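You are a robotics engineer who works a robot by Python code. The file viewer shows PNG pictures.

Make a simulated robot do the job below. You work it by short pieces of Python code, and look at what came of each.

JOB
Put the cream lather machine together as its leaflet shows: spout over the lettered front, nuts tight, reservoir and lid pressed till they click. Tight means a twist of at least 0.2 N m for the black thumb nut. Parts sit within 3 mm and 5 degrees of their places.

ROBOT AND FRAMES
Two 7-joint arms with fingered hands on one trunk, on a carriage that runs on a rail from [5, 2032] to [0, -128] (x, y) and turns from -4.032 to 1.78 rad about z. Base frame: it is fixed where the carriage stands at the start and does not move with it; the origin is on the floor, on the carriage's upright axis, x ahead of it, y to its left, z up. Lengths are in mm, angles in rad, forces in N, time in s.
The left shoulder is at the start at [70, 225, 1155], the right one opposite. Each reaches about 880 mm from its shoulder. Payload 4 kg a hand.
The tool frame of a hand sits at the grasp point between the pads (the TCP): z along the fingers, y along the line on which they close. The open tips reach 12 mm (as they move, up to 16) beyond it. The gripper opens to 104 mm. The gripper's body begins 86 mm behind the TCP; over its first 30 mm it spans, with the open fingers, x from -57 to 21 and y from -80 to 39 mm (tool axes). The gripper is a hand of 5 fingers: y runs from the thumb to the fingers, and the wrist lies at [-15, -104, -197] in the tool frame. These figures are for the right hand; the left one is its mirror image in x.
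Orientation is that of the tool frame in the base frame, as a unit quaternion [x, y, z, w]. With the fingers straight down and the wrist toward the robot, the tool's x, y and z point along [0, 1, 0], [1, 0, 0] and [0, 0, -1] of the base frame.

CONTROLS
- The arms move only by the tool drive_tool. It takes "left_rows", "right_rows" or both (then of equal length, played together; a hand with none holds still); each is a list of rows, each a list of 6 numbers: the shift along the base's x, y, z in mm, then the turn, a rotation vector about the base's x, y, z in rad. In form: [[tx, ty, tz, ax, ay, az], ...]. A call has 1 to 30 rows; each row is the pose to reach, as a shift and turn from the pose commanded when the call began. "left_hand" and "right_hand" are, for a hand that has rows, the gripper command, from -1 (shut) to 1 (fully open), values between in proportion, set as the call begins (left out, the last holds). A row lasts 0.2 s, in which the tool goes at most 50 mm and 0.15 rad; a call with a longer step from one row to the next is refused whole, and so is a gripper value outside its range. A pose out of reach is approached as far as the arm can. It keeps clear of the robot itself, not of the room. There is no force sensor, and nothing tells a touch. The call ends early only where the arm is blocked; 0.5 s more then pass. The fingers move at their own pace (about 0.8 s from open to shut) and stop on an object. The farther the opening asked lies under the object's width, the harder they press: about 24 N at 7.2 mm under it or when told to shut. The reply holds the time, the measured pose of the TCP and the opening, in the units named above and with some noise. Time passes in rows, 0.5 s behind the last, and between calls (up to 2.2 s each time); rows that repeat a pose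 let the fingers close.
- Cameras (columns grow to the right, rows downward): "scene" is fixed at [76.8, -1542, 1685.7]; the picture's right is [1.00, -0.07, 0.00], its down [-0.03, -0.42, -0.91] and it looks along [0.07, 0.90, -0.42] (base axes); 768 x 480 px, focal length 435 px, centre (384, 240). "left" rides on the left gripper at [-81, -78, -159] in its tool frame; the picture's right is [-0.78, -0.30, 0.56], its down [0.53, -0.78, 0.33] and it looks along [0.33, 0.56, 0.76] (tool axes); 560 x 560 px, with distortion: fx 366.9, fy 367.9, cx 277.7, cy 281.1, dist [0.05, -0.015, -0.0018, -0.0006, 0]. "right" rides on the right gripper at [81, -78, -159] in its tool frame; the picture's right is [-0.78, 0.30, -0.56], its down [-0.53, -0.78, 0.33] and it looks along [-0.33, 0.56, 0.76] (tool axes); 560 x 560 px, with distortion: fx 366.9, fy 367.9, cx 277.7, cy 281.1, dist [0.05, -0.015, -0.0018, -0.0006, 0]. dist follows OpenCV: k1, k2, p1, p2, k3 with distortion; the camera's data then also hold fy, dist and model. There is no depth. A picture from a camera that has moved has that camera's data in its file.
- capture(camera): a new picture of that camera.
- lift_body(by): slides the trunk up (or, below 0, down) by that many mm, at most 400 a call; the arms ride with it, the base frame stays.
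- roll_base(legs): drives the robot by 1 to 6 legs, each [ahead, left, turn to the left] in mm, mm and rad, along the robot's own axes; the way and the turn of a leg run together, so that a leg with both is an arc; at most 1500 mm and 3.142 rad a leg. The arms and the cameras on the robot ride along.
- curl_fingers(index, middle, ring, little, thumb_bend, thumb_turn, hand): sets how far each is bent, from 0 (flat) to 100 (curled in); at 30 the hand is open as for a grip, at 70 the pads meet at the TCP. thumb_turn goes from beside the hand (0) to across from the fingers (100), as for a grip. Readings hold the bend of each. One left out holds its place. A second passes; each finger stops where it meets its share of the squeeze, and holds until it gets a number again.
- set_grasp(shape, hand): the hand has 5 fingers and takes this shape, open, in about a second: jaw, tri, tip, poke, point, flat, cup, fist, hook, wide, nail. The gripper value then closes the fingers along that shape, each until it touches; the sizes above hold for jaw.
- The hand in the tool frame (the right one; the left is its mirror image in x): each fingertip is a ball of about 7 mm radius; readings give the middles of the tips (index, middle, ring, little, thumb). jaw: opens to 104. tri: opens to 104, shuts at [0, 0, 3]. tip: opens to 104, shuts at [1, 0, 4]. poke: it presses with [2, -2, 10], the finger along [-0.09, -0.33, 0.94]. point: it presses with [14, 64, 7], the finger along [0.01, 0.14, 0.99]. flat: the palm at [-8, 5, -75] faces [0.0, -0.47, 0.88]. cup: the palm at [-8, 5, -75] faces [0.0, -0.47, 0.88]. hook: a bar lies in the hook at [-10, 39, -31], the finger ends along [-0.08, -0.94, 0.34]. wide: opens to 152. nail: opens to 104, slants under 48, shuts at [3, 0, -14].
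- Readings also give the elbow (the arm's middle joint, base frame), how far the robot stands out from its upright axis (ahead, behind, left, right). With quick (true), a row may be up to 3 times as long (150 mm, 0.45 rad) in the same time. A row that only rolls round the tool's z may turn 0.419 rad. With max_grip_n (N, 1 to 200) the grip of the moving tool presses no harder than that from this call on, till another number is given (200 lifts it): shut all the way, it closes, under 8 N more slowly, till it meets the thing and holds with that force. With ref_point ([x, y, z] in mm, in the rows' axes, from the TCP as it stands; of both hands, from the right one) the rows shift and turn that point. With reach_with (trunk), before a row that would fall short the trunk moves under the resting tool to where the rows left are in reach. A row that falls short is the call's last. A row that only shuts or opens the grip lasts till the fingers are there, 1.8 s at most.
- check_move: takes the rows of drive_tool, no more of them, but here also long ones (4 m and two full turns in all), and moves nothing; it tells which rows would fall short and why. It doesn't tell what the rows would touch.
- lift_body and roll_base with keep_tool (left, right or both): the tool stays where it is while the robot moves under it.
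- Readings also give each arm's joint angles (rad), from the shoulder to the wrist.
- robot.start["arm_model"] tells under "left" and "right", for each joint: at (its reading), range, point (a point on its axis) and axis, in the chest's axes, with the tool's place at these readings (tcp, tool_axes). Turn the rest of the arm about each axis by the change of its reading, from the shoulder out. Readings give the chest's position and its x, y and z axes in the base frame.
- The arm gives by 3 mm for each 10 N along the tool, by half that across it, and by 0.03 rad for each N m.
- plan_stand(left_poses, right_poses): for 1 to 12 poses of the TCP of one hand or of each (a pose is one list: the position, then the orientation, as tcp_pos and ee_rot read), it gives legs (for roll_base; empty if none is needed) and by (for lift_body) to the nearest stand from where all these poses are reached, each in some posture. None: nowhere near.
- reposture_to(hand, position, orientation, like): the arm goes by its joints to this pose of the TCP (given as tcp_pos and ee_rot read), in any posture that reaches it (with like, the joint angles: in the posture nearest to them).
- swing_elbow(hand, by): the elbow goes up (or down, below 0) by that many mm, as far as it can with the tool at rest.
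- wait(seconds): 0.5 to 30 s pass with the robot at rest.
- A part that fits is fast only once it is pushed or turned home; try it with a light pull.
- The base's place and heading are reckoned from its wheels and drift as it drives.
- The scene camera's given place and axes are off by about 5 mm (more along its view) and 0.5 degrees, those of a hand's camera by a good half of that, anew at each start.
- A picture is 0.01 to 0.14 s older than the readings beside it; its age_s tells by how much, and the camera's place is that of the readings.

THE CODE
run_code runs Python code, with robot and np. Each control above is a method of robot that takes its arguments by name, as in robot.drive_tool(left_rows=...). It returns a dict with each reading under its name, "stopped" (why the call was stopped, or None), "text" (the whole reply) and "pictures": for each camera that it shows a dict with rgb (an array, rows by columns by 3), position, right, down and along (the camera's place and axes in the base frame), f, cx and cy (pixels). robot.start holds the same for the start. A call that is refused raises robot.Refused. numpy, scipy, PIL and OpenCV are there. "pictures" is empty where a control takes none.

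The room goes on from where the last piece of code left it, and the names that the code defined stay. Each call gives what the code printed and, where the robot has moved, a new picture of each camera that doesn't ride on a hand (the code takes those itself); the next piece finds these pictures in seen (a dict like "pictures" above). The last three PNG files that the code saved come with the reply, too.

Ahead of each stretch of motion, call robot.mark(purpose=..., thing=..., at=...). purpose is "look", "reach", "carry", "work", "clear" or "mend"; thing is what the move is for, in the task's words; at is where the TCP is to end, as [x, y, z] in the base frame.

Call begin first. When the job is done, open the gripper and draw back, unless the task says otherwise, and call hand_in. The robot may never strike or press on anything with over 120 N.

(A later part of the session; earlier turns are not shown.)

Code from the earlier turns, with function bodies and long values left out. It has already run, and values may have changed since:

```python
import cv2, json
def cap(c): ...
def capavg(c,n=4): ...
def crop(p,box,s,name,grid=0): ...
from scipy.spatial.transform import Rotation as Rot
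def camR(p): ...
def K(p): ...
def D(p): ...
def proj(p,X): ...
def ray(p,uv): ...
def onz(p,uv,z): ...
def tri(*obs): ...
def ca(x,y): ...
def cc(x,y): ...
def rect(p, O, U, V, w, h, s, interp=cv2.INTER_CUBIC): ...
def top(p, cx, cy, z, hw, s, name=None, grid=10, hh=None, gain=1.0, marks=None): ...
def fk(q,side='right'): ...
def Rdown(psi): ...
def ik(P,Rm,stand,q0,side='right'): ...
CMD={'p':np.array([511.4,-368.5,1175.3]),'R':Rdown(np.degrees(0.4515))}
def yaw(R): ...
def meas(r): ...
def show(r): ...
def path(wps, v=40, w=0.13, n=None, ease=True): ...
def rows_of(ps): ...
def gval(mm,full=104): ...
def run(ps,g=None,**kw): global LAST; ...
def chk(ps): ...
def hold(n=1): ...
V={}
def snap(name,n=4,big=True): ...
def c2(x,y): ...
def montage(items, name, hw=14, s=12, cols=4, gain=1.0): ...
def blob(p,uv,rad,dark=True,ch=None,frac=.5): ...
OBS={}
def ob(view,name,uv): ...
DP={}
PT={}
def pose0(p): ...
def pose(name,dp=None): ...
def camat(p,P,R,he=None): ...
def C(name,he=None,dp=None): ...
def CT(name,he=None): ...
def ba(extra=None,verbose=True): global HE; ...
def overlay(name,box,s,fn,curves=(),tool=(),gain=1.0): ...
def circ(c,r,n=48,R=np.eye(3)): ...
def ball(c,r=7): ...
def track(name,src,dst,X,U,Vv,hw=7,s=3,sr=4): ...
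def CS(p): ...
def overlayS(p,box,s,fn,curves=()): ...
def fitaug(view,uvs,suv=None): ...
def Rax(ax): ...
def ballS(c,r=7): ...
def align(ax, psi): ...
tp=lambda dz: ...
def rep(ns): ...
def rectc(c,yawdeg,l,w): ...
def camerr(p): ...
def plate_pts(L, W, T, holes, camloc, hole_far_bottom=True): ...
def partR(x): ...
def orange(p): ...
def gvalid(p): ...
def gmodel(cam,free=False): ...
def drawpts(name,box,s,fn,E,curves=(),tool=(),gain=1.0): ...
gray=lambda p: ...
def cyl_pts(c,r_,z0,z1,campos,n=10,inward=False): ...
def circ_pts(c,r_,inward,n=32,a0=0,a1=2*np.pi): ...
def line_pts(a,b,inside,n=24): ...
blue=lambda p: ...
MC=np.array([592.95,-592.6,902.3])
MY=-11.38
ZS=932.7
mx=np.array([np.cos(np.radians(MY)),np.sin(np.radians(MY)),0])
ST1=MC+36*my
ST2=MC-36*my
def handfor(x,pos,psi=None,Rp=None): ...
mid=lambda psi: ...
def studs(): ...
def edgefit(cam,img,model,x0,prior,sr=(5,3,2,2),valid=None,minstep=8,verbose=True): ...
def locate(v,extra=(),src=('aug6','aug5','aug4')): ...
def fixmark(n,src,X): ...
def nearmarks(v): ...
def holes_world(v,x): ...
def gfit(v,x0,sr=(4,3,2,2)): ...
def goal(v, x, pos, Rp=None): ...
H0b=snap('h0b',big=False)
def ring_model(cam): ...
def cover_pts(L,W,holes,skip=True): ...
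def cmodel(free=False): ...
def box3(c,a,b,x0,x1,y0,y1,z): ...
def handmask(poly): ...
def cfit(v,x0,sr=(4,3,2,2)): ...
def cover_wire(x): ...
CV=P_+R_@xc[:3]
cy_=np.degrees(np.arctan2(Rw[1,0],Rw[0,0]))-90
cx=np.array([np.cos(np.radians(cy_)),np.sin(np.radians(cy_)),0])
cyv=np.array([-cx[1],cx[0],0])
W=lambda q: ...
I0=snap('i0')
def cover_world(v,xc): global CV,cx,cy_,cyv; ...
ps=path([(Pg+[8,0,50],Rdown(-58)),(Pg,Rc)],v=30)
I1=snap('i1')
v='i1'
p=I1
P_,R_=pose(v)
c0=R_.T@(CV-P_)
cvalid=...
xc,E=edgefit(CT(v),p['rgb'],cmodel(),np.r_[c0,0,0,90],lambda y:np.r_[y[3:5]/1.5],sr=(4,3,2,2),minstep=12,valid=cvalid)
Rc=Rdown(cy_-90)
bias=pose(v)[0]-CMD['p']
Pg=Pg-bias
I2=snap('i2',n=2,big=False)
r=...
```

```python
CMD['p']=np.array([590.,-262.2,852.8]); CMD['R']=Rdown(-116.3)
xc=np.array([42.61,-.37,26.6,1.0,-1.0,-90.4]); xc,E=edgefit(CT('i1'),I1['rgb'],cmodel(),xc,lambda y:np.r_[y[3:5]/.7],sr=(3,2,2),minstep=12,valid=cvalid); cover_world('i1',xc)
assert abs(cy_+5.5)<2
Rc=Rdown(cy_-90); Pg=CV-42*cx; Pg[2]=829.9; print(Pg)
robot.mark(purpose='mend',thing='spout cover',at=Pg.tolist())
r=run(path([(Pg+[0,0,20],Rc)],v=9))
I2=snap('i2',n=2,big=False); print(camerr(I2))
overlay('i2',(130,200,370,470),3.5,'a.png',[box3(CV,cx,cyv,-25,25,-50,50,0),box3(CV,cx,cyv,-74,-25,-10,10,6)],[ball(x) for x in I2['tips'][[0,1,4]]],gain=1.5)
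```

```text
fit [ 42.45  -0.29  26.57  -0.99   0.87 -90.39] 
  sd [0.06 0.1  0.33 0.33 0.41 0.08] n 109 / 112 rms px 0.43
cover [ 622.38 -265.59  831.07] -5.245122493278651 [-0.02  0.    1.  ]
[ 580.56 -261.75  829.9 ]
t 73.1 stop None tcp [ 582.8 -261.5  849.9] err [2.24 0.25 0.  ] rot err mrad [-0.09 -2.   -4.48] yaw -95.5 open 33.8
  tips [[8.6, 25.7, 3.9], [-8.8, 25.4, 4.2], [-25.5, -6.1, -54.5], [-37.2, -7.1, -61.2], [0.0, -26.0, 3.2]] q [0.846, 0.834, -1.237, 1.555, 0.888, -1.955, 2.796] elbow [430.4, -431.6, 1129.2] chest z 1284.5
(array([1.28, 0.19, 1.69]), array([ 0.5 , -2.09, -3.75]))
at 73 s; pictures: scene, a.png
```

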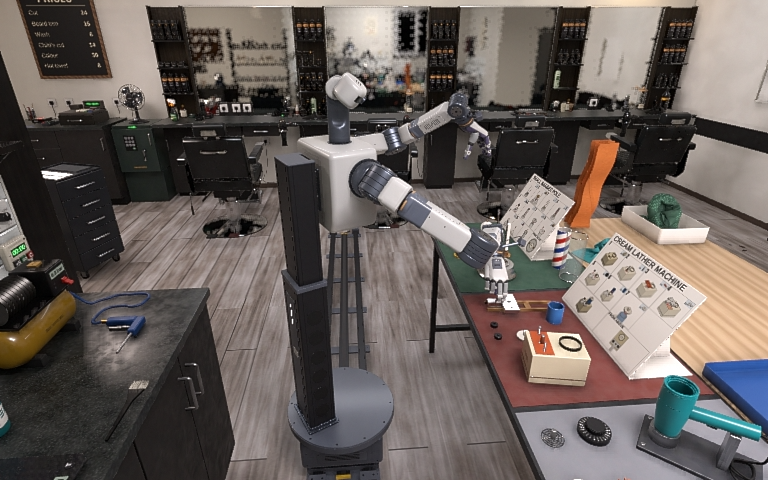

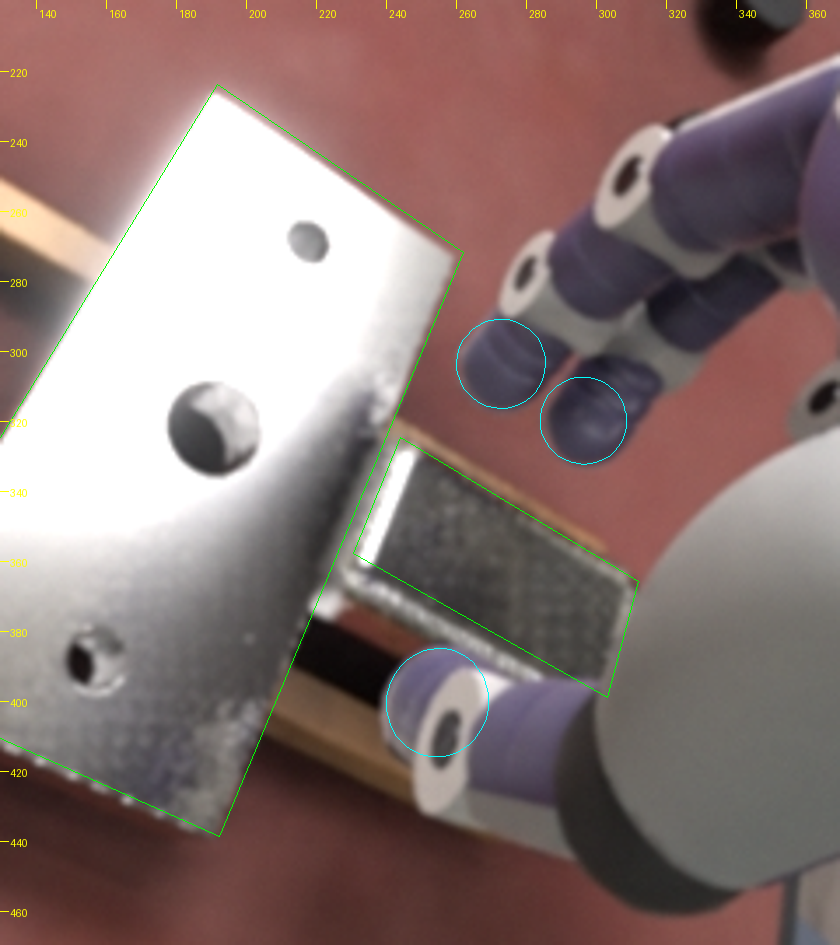

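```python
v='i2'; P_,R_=pose(v); c0=R_.T@(CV-P_)
xc,E=edgefit(CT(v),I2['rgb'],cmodel(),np.r_[c0,0,0,-90],lambda y:np.r_[y[3:5]/.5],sr=(4,3,2,2),minstep=12,valid=cvalid); print(c0)
Pa=CV-R_@xc[:3]; print('actual',Pa,'cmd',CMD['p'])
CMD['p']=(Pa+I2['tcp'])/2+[0,.3,.2]; CMD['R']=Rot.from_rotvec([0,-.001,-.003]).as_matrix()@CMD['R']
Pg=CMD['p']+R_@(xc[:3]-[42,0,-1.0]); print(Pg); assert np.linalg.norm(Pg-[580.5,-261.8,830])<3
r=run(path([(Pg+[0,0,10],Rc),(Pg,Rc)],v=8))
I2=snap('i2b',n=2,big=False)
overlay('i2b',(130,200,370,470),3.5,'a.png',[box3(CV,cx,cyv,-25,25,-50,50,0),box3(CV,cx,cyv,-74,-25,-10,10,6)],[ball(x) for x in I2['tips'][[0,1,4]]],gain=1.5)
if meas(r)[0][2]-CMD['p'][2]<1.8:
    r=run(hold(1),g=-1); print(r['right_bend'])
    I3=snap('i3',n=2,big=False); x3,E=cfit('i3',np.r_[pose('i3')[1].T@(CV-pose('i3')[0]),0,0,-90])
    drawpts('i3',(130,200,370,470),4,'b.png',E,[],cover_wire(x3)+[ball(x) for x in I3['tips'][[0,1,4]]],gain=1.5)
```

```text
fit [ 40.75  -0.35  21.19  -1.17   0.39 -90.29] 
  sd [0.06 0.1  0.29 0.31 0.37 0.08] n 109 / 112 rms px 0.45
[41.1   0.09 18.88]
actual [ 581.76 -262.11  852.22] cmd [ 580.56 -261.75  849.9 ]
[ 581.09 -261.04  829.07]
t 74.4 stop None tcp [ 579.7 -261.2  828.9] err [-1.39 -0.16 -0.17] rot err mrad [0.37 7.99 3.51] yaw -95.0 open 33.8
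  tips [[8.6, 25.7, 3.9], [-8.8, 25.4, 4.2], [-25.5, -6.1, -54.5], [-37.2, -7.1, -61.2], [0.0, -26.0, 3.2]] q [0.82, 0.81, -1.248, 1.508, 0.866, -1.913, 2.784] elbow [427.6, -423.8, 1121.0] chest z 1284.5
t 75.8 stop None tcp [ 579.6 -261.4  829. ] err [-1.49 -0.36 -0.07] rot err mrad [-1.63  8.08  3.51] yaw -95.0 open 19.3
  tips [[8.7, 17.6, 5.1], [-8.3, 18.5, 3.6], [-25.4, -7.4, -60.0], [-35.9, -7.5, -65.6], [-0.2, -18.8, 2.9]] q [0.82, 0.81, -1.248, 1.51, 0.866, -1.915, 2.784] elbow [427.6, -423.8, 1121.0] chest z 1284.5
[61.0, 62.0, 98.0, 99.0, 61.0, 100.0]
fit [ 42.78  -0.25  -1.4   -0.47   0.62 -89.57] 
  sd [0.05 0.09 0.23 0.27 0.38 0.07] n 101 / 112 rms px 0.47
at 76 s; pictures: scene, a.png, b.png
```

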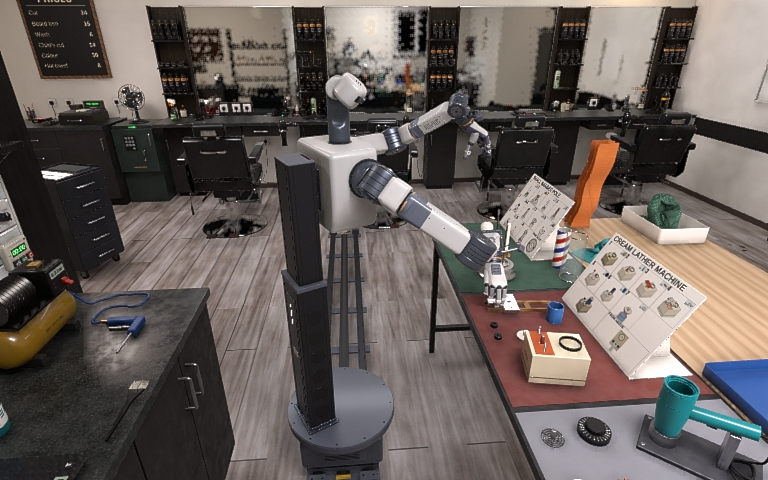

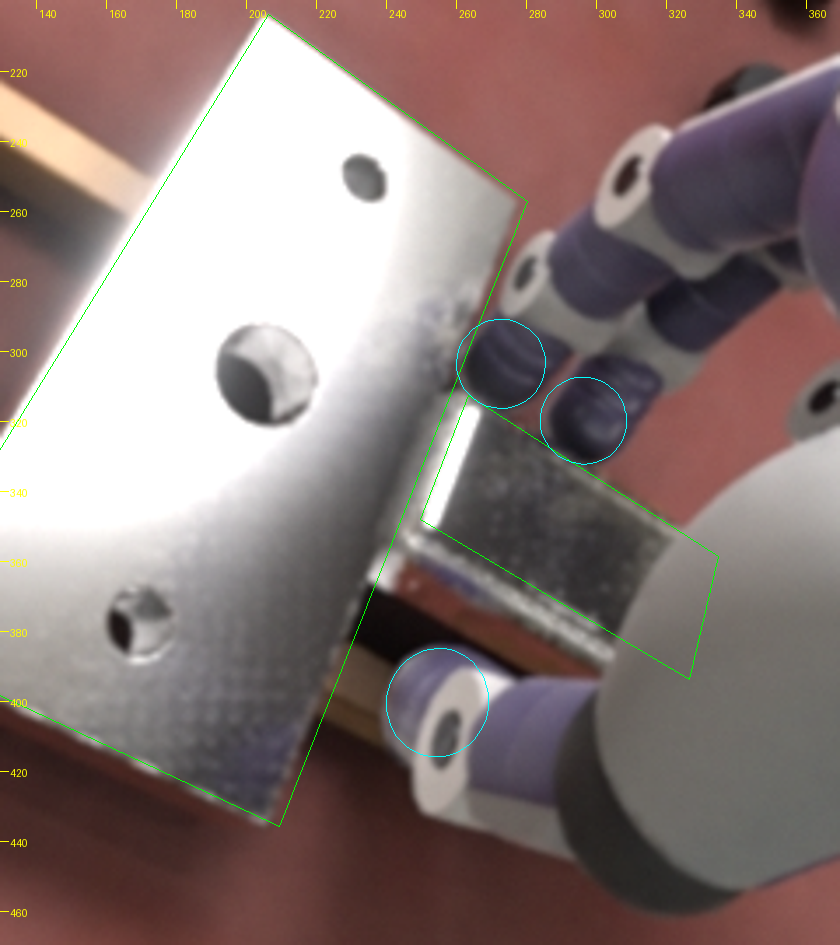

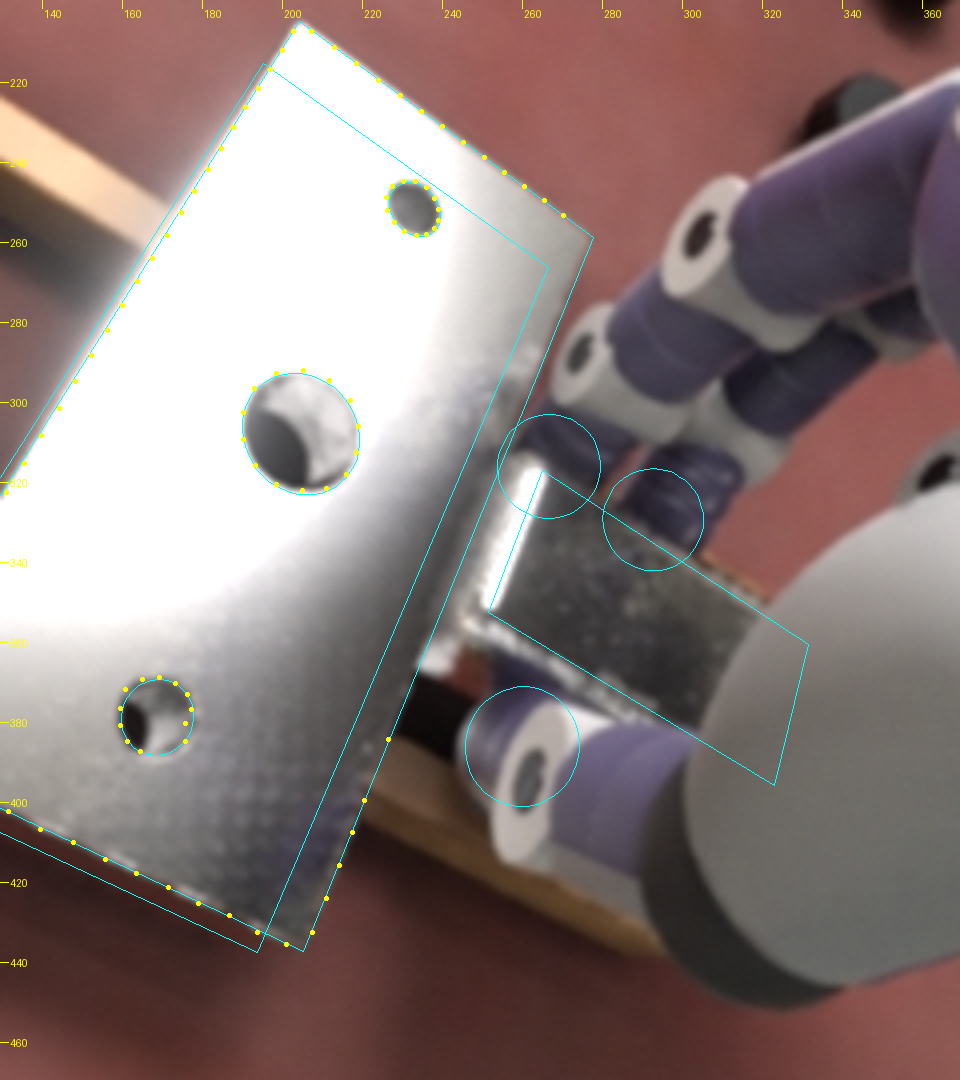

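```python
robot.mark(purpose='carry',thing='spout cover',at=(MC-42.8*mx+[0,0,12]).tolist())
P=CMD['p'].copy()
r=run([(P+[0,0,z],Rc) for z in(3,8,16,24)])
I4=snap('i4',n=3,big=False)
cvalid=handmask([[[256,270],[250,315],[300,345],[400,330],[400,220],[290,220]],[[240,368],[270,365],[300,380],[300,470],[240,470]]])
xc,E=cfit('i4',x3,sr=(8,5,3,2,2))
drawpts('i4',(110,190,370,470),4,'b.png',E,[],cover_wire(xc)+[ball(x) for x in I4['tips'][[0,1,4]]],gain=1.5)
```

```text
t 77.0 stop None tcp [ 580.3 -264.2  851.8] err [-0.79 -3.16 -1.27] rot err mrad [0.46 9.99 3.51] yaw -95.0 open 18.8
  tips [[9.9, 16.8, 3.8], [-7.9, 17.9, 2.8], [-24.7, -5.5, -65.6], [-37.0, -6.6, -70.6], [-0.2, -18.8, 2.9]] q [0.857, 0.841, -1.251, 1.566, 0.904, -1.955, 2.794] elbow [436.0, -436.6, 1133.1] chest z 1284.2
fit [ 43.22  -2.4    1.23   2.37  -2.64 -92.02] 
  sd [0.05 0.08 0.22 0.29 0.41 0.08] n 104 / 112 rms px 0.48
at 77 s; pictures: scene, b.png
```

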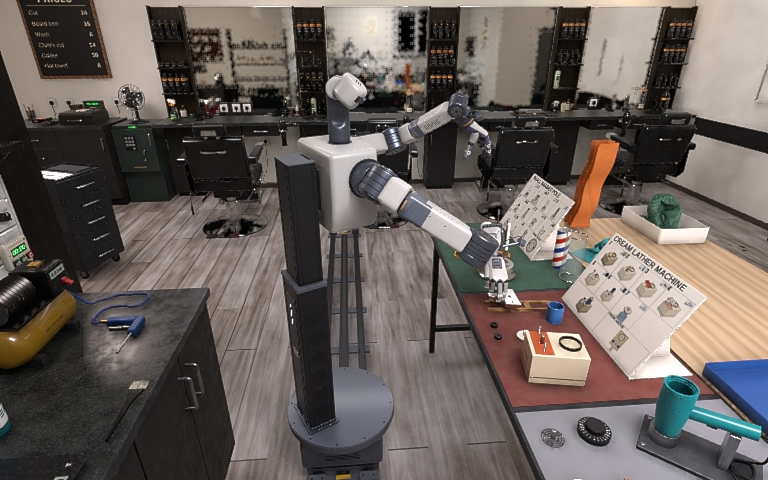

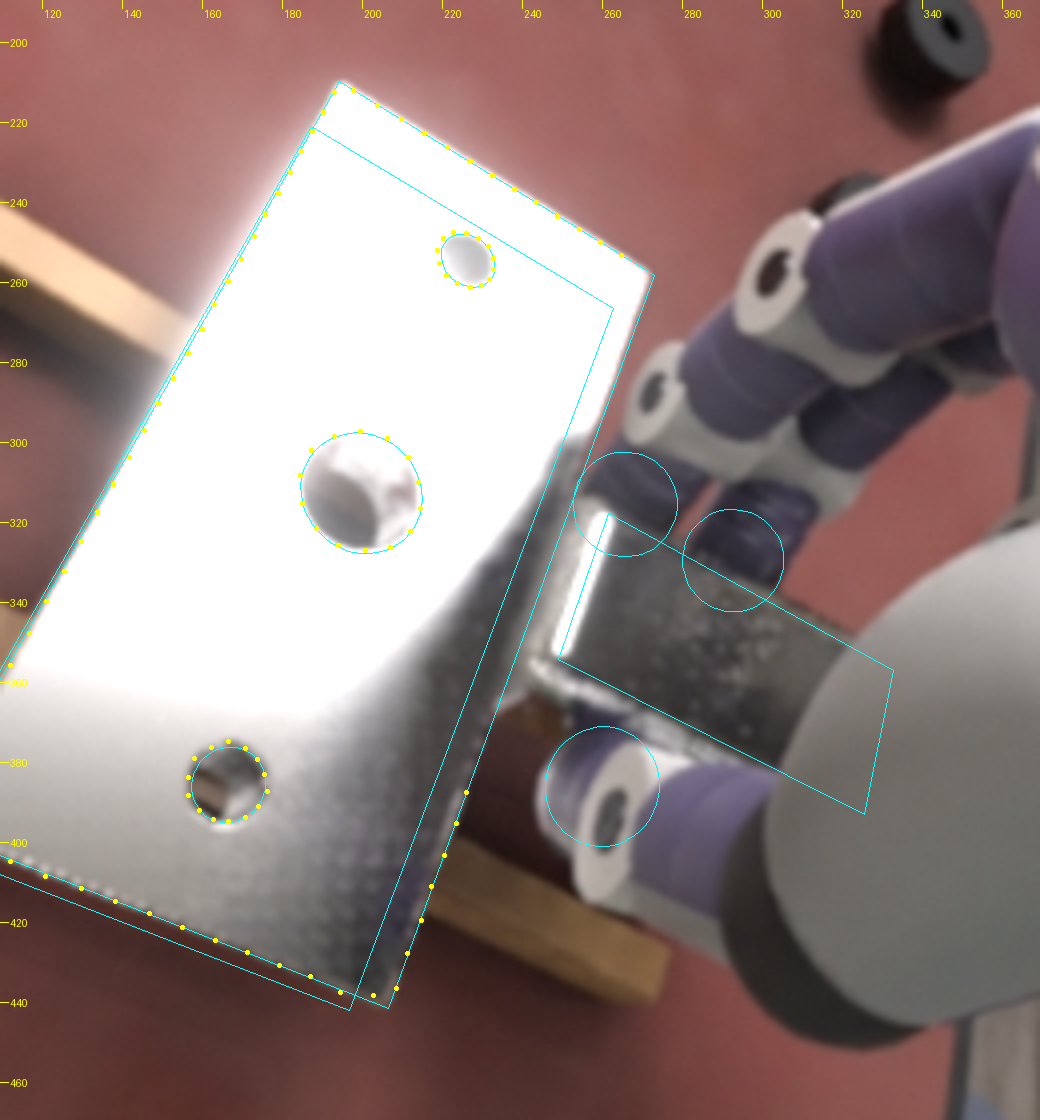

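```python
Pt,Rt=handfor(xc,[MC[0],MC[1],ZS+25]); print(Pt,yaw(Rt),Rt[:,2]); assert abs(yaw(Rt)+101)<6
ps=path([([578,-275,900],Rc),([562,-400,968],Rt),(Pt+[2,45,14],Rt),(Pt,Rt)],v=34,w=.1); print(len(ps)); t_=robot.check_move(right_rows=rows_of(ps))['text']; print(t_)
if t_.startswith('every row'):
    r=run(ps)
    I5=snap('i5',n=4); xc,E=cfit('i5',xc,sr=(8,5,3,2,2))
    drawpts('i5',(110,190,370,470),4,'b.png',E,studs(),cover_wire(xc),gain=1.2)
    for h,s in zip(holes_world('i5',xc),(ST1,MC,ST2)): print(h-s-[0,0,30.4])
```

```text
[ 550.35 -584.9   956.53] -103.41881040703464 [ 0.05 -0.01 -1.  ]
13
every row is in reach
right fingertips at the last pose, as now bent (base frame): [[555.0, -605.0, 952.0], [537.0, -601.0, 952.0], [523.0, -575.0, 1020.0], [511.0, -571.0, 1024.0], [554.0, -567.0, 953.0]]
t 80.2 stop None tcp [ 549.4 -585.8  954.5] err [-0.95 -0.9  -2.03] rot err mrad [1.14 5.31 1.74] yaw -103.3 open 18.8
  tips [[9.9, 16.8, 3.8], [-7.9, 17.9, 2.8], [-24.7, -5.5, -65.6], [-37.0, -6.6, -70.6], [1.1, -17.9, 3.5]] q [0.853, 1.691, -1.34, 1.777, 1.08, -1.545, 2.496] elbow [295.3, -610.0, 1303.9] chest z 1285.3
fit [ 43.59  -1.04   3.51   2.59  -3.74 -90.73] 
  sd [0.05 0.08 0.24 0.39 0.63 0.08] n 102 / 112 rms px 0.51
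[ 0.55 -1.91 21.48]
[-0.2  -1.75 21.81]
[-0.96 -1.59 22.14]
at 80 s; pictures: scene, a.png, b.png
```

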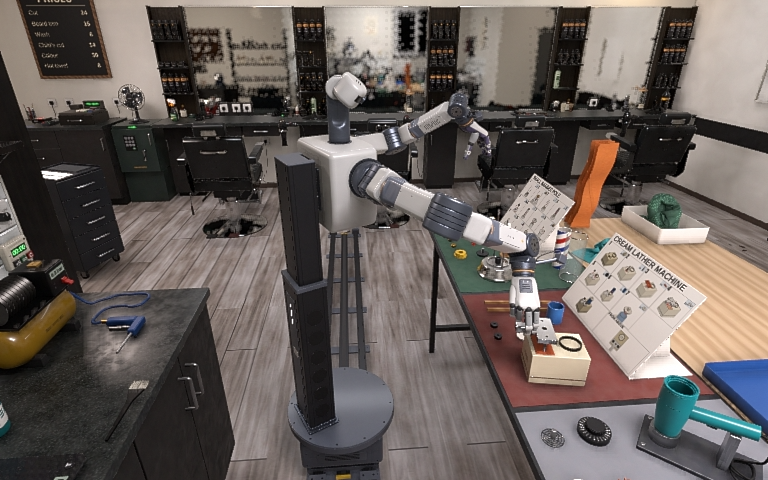

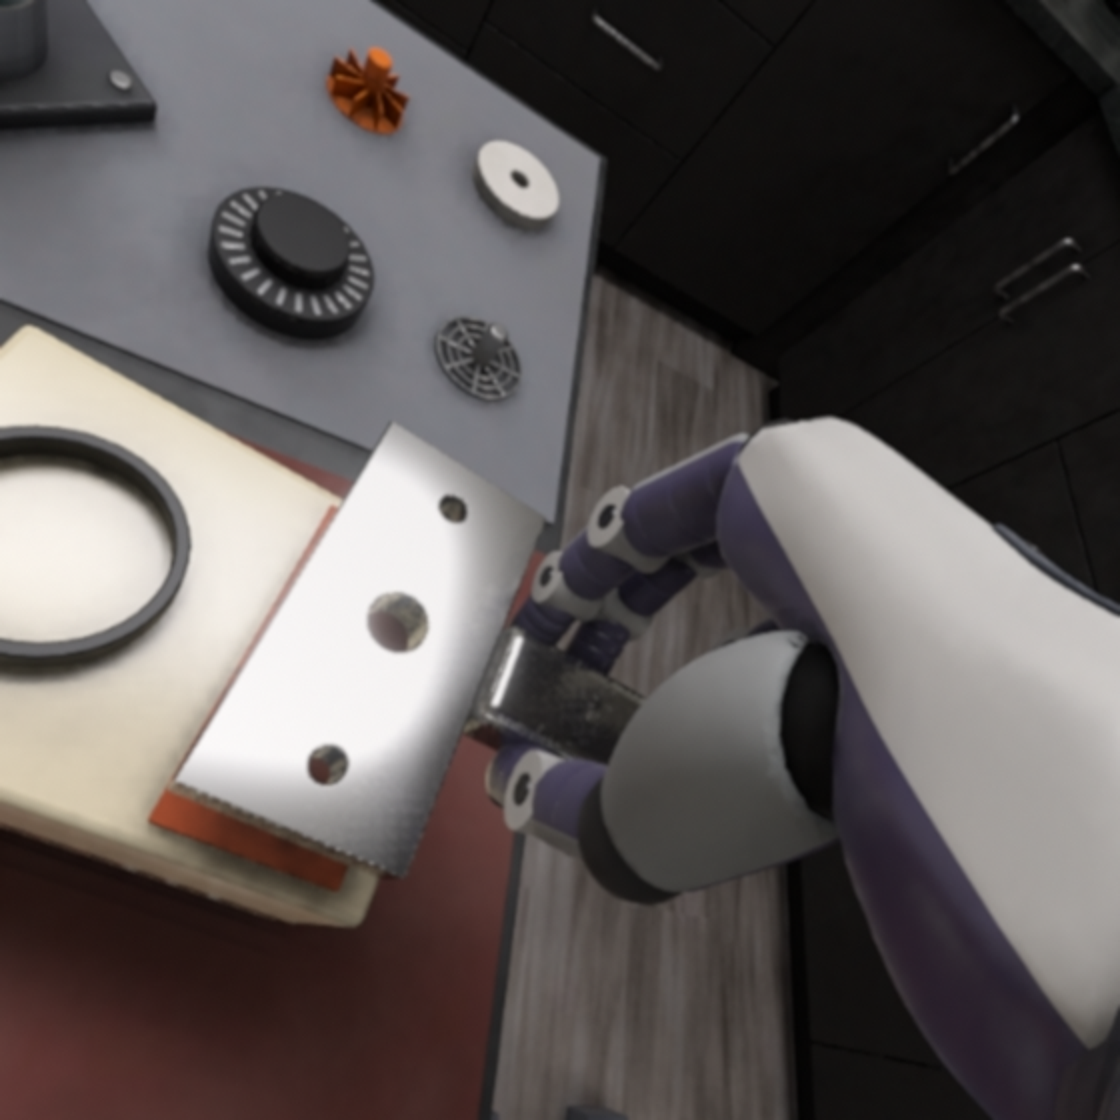

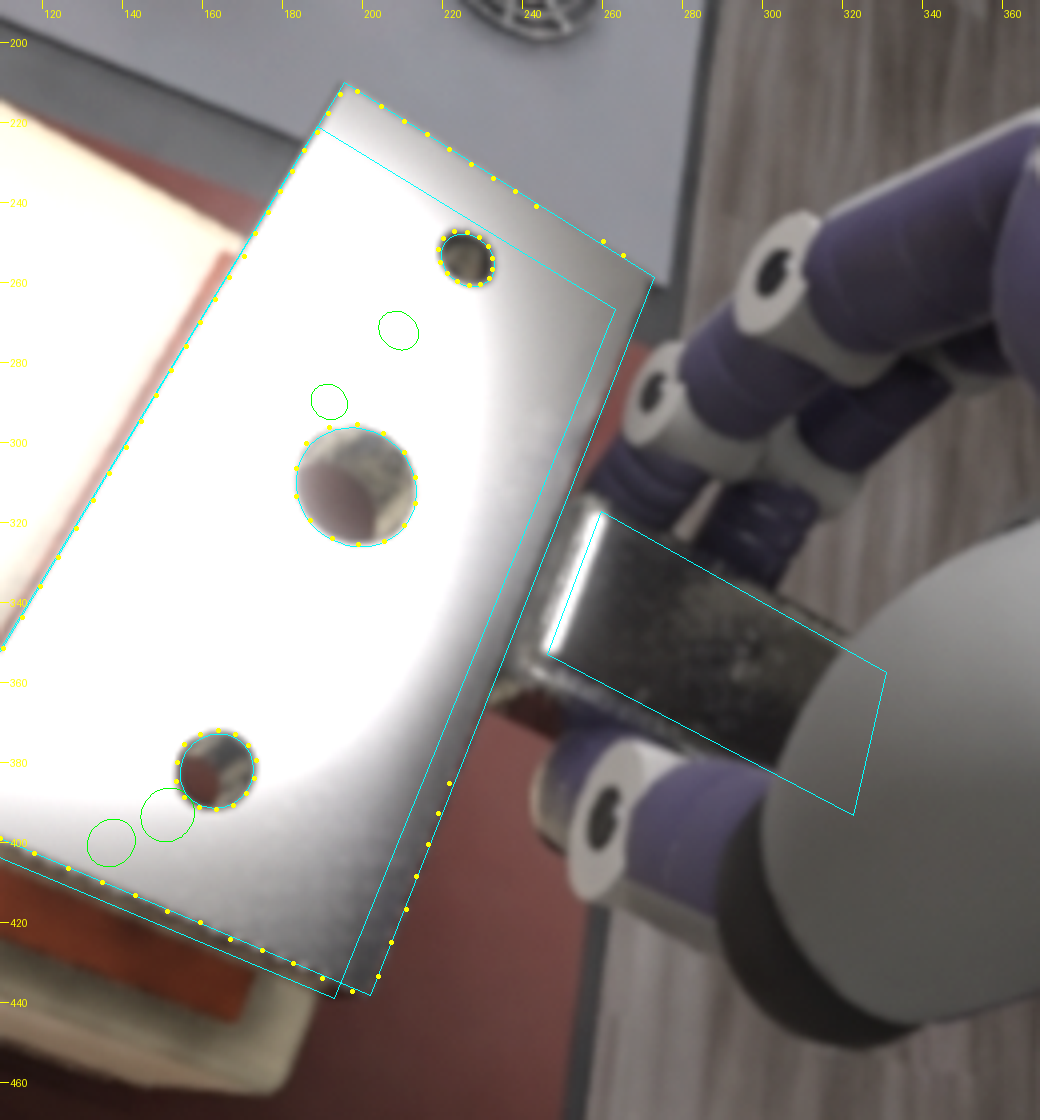

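```python
def gworld(cam):
    def m(x):
        R=Rot.from_euler('z',x[2]+90,degrees=True).as_matrix(); c=np.array([x[0],x[1],x[3]]); cl=R.T@(cam['position']-c)
        return [a@R.T+c for a in plate_pts(100,50,1.5,[],cl)]
    return m
cam=C('h0b'); GW,E=edgefit(cam,H0b['rgb'],gworld(cam),[MC[0],MC[1],MY,903.8],lambda y:np.r_[(y[3]-903.8)/.3],sr=(3,2,2),minstep=12,valid=handmask([[[275,398],[295,398],[295,416],[275,416]]]))
print(GW[:2]-MC[:2],GW[2]-MY)
RING=np.array([670.75,-608.3,26.72,30.85,7.6])
def locate2(v,valid,use_g=True,sr=(5,3,2,2),extra=None,sg=[1,1,1,3,3,3]):
    cam0=C(v,dp=np.zeros(6)); parts=[ring_model(cam0)(RING)]+([gworld(cam0)(GW)] if use_g else [])+([extra] if extra else [])
    base=[np.concatenate([q[i] for q in parts]) for i in range(3)]; P0,R0_=pose(v,np.zeros(6))
    def m(d):
        R=Rot.from_rotvec(d[3:]*1e-3).as_matrix()@R0_; return [(a-P0-d[:3])@R for a in base]
    d,E=edgefit(CT(v),V[v]['rgb'],m,np.zeros(6),lambda y:y/np.array(sg),sr=sr,minstep=20,valid=valid); DP[v]=d
    print(v,'pose-cmd',pose(v)[0]-V[v]['cmd'][0],Rot.from_matrix(pose(v)[1]@V[v]['cmd'][1].T).as_rotvec()*1e3); return E
def covermask(v,xc,grow=2):
    hm=np.zeros((560,560),np.uint8); w=cover_wire(xc); uv=proj(CT(v),np.r_[w[0],w[1]]); cv2.fillConvexPoly(hm,cv2.convexHull(uv.round().astype(np.int32)),1); hm[:,235:]=1
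    hm=cv2.dilate(hm,np.ones((2*grow+1,2*grow+1),np.uint8))
    return lambda E,n: hm[np.clip(E[:,1].astype(int),0,559),np.clip(E[:,0].astype(int),0,559)]==0
E=locate2('i5',covermask('i5',xc,1))
for h,s in zip(holes_world('i5',xc),(ST1,MC,ST2)): print(h-s-[0,0,30.4])
print('normal',(pose('i5')[1]@partR(xc))[:,2])
drawpts('i5',(0,150,280,480),4,'b.png',E,[circ([RING[0],RING[1],MC[2]+z],r_) for z in(0,RING[4]) for r_ in RING[2:4]]+[rectc([GW[0],GW[1],GW[3]],GW[2]+90,100,50)],cover_wire(xc)[:2],gain=1.0)
S2=capavg('scene',4); P_,R_=pose('i5'); overlayS(S2,(505,305,575,360),14,'a.png',[P_+c@R_.T for c in cover_wire(xc)[:3]])
```

```text
fit [ 592.53 -591.5   -11.21  906.67] 
  sd [0.08 0.12 0.07 0.27] n 80 / 84 rms px 0.35
[-0.42  1.1 ] 0.17018958353313707
fit [ 0.42 -0.26 -0.31 -0.6  -0.56 -4.1 ] 
  sd [0.15 0.19 0.57 2.89 2.76 2.08] n 49 / 180 rms px 0.43
i5 pose-cmd [ 0.04 -0.62 -1.13] [-0.02  2.09 -3.23]
[ 1.08 -2.38 21.18]
[ 0.18 -2.19 21.52]
[-0.72 -1.99 21.87]
normal [0.02 0.01 1.  ]
at 80 s; pictures: b.png, a.png
```

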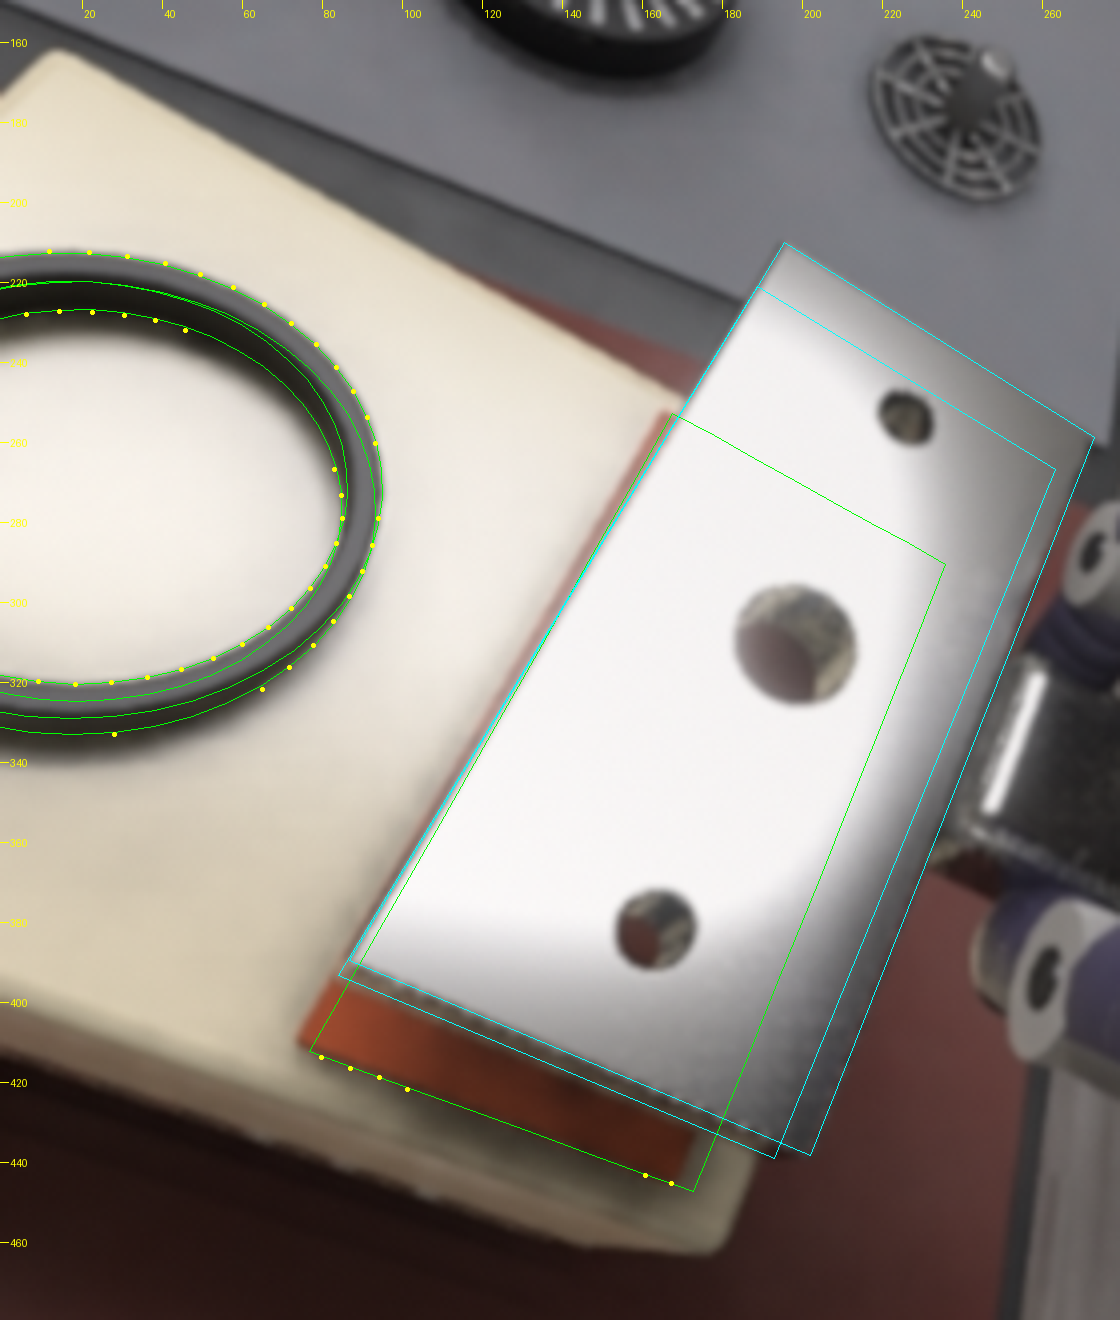

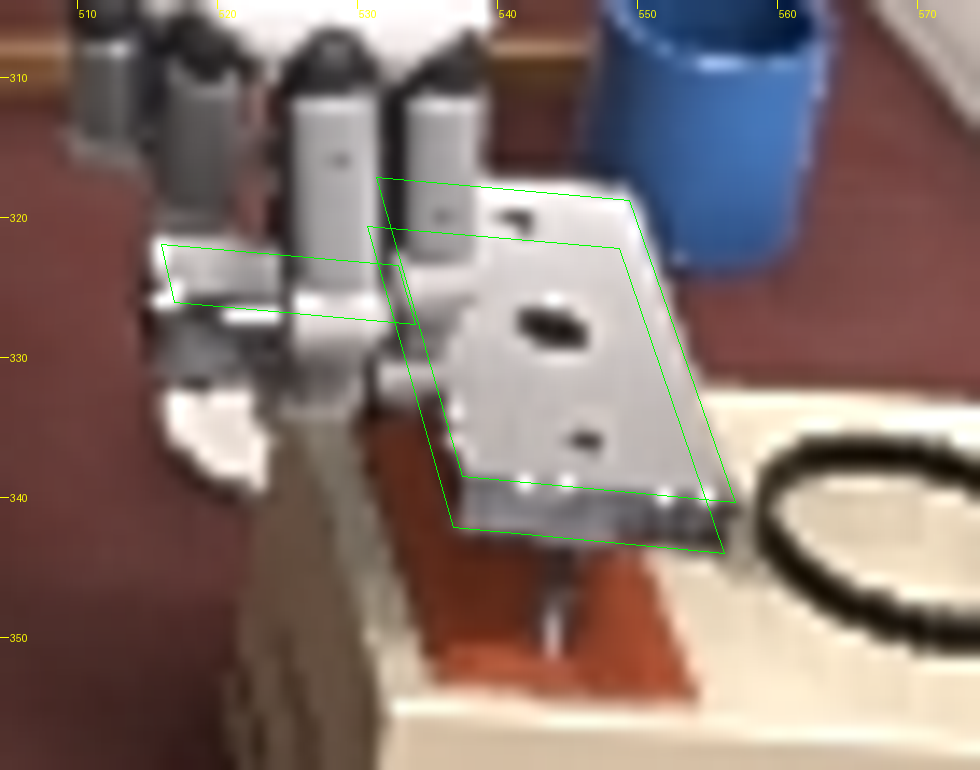

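```python
cam=C('h0b'); m4=gworld(cam)
g3,E=edgefit(cam,orange(H0b),lambda x:m4(np.r_[x,903.8]),[MC[0],MC[1],MY],lambda y:np.zeros(1),sr=(3,2,2),minstep=12,valid=handmask([[[275,398],[295,398],[295,416],[275,416]]]))
GW=np.r_[g3,903.8]; print(GW[:2]-MC[:2],GW[2]-MY)
for k,uv in {'i5':(519,178),'aug4':(840,1009),'aug5':(900,1055),'h0b':(904,1069)}.items(): ob(k,'disc',blob(V[k],c2(*uv),8,frac=.6))
for k,uv in {'i5':(499,331),'aug4':(690,975),'aug5':(749,1025),'aug6':(825,1031),'g9b':(910,1031),'h0b':(752,1032)}.items(): ob(k,'pin',c2(*uv))
E=locate2('i5',covermask('i5',xc,1))
for n in('disc','pin'): print(n,tri(*[(C(k[0]),uv) for k,uv in OBS.items() if k[1]==n]))
for h,s in zip(holes_world('i5',xc),(ST1,MC,ST2)): print(h-s-[0,0,30.4])
drawpts('i5',(0,150,280,480),4,'b.png',E,[circ([RING[0],RING[1],MC[2]+z],r_) for z in(0,RING[4]) for r_ in RING[2:4]]+[rectc([GW[0],GW[1],GW[3]],GW[2]+90,100,50)],[],gain=1.0)
```

```text
fit [ 593.55 -593.11  -11.25] 
  sd [0.05 0.08 0.08] n 80 / 84 rms px 0.27
[ 0.6  -0.51] 0.12873897866077044
fit [ 0.15 -1.58 -0.55 -1.14  1.94  4.39] 
  sd [0.18 0.2  0.43 2.91 3.26 1.6 ] n 64 / 180 rms px 0.59
i5 pose-cmd [-0.23 -1.94 -1.37] [-0.58  4.6   5.26]
disc (array([ 537.74, -981.56,  806.97]), array([0.79, 0.87, 0.48, 0.37]))
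pin (array([ 538.51, -830.15,  824.5 ]), array([1.12, 0.71, 0.6 , 0.55, 0.44, 0.59]))
[ 0.58 -3.27 20.8 ]
[-0.02 -3.14 21.18]
[-0.61 -3.01 21.56]
at 80 s; pictures: b.png
```

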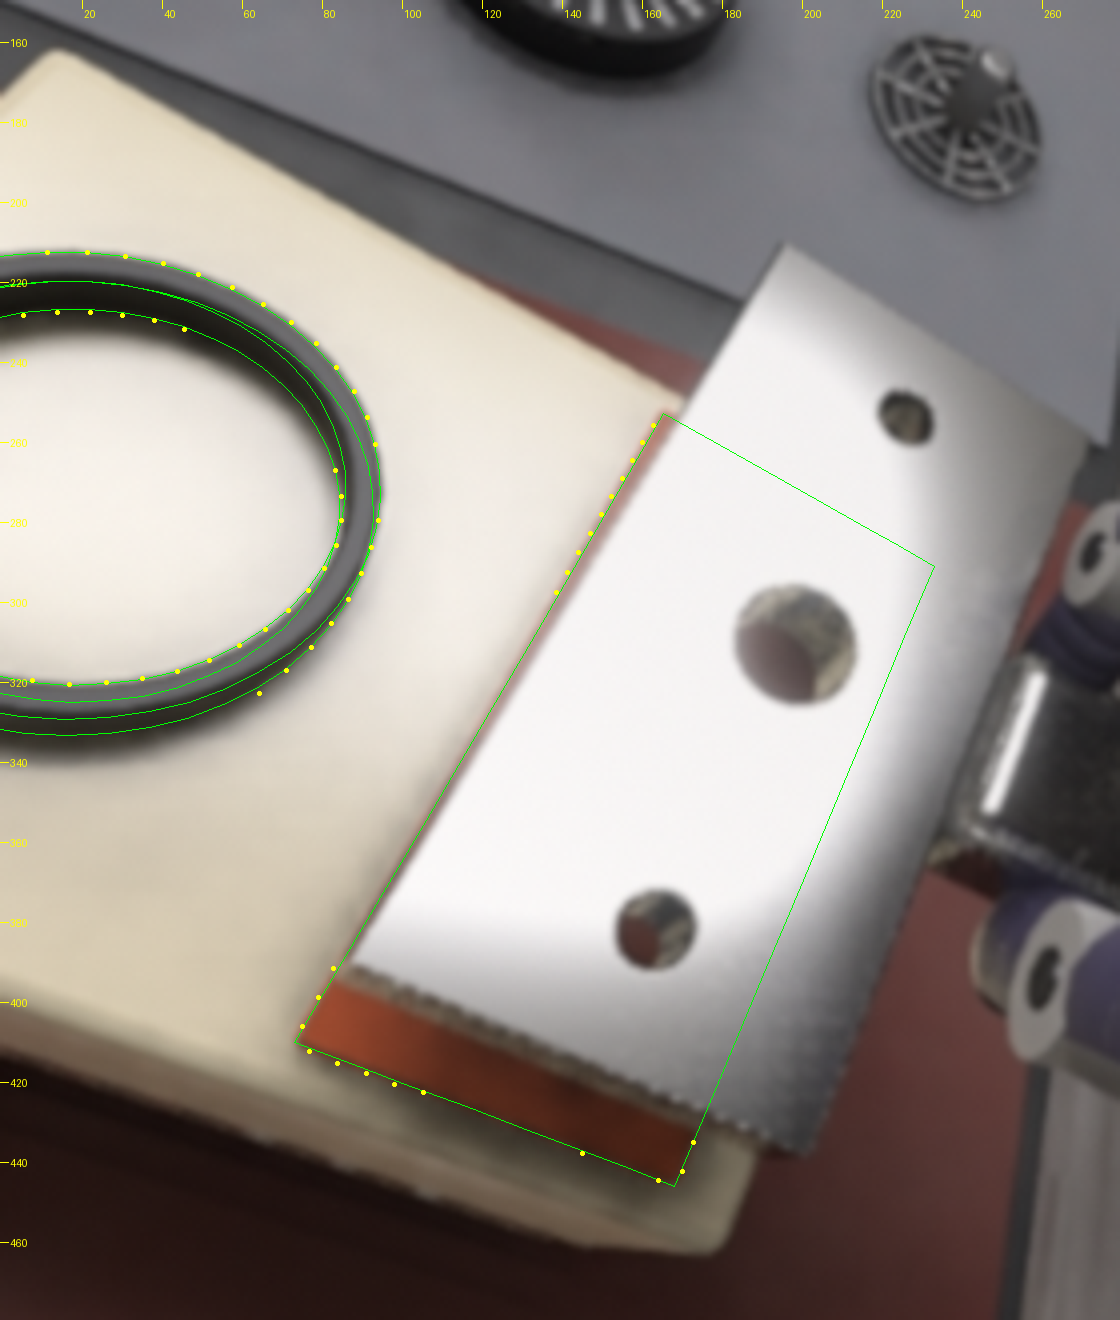

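```python
TGT=MC+[.3,-.3,0]
Pt,Rt=goal('i5',xc,[TGT[0],TGT[1]-.2,ZS+14.5]); print(Pt-CMD['p'],Rot.from_matrix(Rt@CMD['R'].T).as_rotvec()*57.3); assert np.linalg.norm(Pt-CMD['p'])<15
r=run(path([(Pt,Rt)],v=4,w=.02))
I6=snap('i6',n=4,big=False); xc,E1=cfit('i6',xc,sr=(4,3,2,2)); E=locate2('i6',covermask('i6',xc,1),sg=[1.5,1.5,1.5,3,3,3])
def bholes(v,x):
    P_,R_=pose(v); return [P_+R_@(x[:3]+partR(x)@[h,0,-12]) for h in(36,0,-36)]
for h,s in zip(bholes('i6',xc),(ST1,MC,ST2)): print(h-s-[0,0,30.4])
print('normal',(pose('i6')[1]@partR(xc))[:,2])
def bh_wire(x): return [circ([h,0,-12],r_)@partR(x).T+x[:3] for h,r_ in((36,3.7),(0,7.2),(-36,3.7))]
overlay('i6',(135,235,255,405),7,'b.png',[circ(ST1+[0,0,30.4],2.3),circ(ST2+[0,0,30.4],2.3),circ(MC+[.3,-.9,28.7],4.7)],bh_wire(xc),gain=1.2)
crop(I6,(135,235,255,405),7,'a.png',10)
```

```text
[ 0.15  1.9  -7.53] [ 0.36 -1.21  0.98]
t 81.2 stop None tcp [ 549.4 -584.3  948.7] err [-1.1  -1.31 -0.3 ] rot err mrad [0.   5.71 0.97] yaw -102.4 open 18.9
  tips [[9.6, 18.4, 4.2], [-9.1, 19.0, 2.9], [-24.7, -5.5, -65.6], [-37.0, -6.6, -70.6], [1.1, -17.9, 3.5]] q [0.841, 1.695, -1.354, 1.787, 1.065, -1.499, 2.513] elbow [296.1, -610.4, 1305.1] chest z 1285.3
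fit [ 43.52   1.17   4.67   3.54  -5.73 -88.69] 
  sd [0.05 0.09 0.26 0.49 0.59 0.08] n 98 / 112 rms px 0.55
fit [ 0.61 -2.26 -1.77  0.14  0.07  8.68] 
  sd [0.13 0.2  0.42 2.62 2.74 1.7 ] n 52 / 180 rms px 0.48
i6 pose-cmd [ 0.17 -2.79 -1.89] [0.13 2.92 9.17]
[ 0.98 -3.59  0.51]
[-0.1  -3.35  0.86]
[-1.19 -3.12  1.21]
normal [0.03 0.   1.  ]
at 81 s; pictures: scene, b.png, a.png
```

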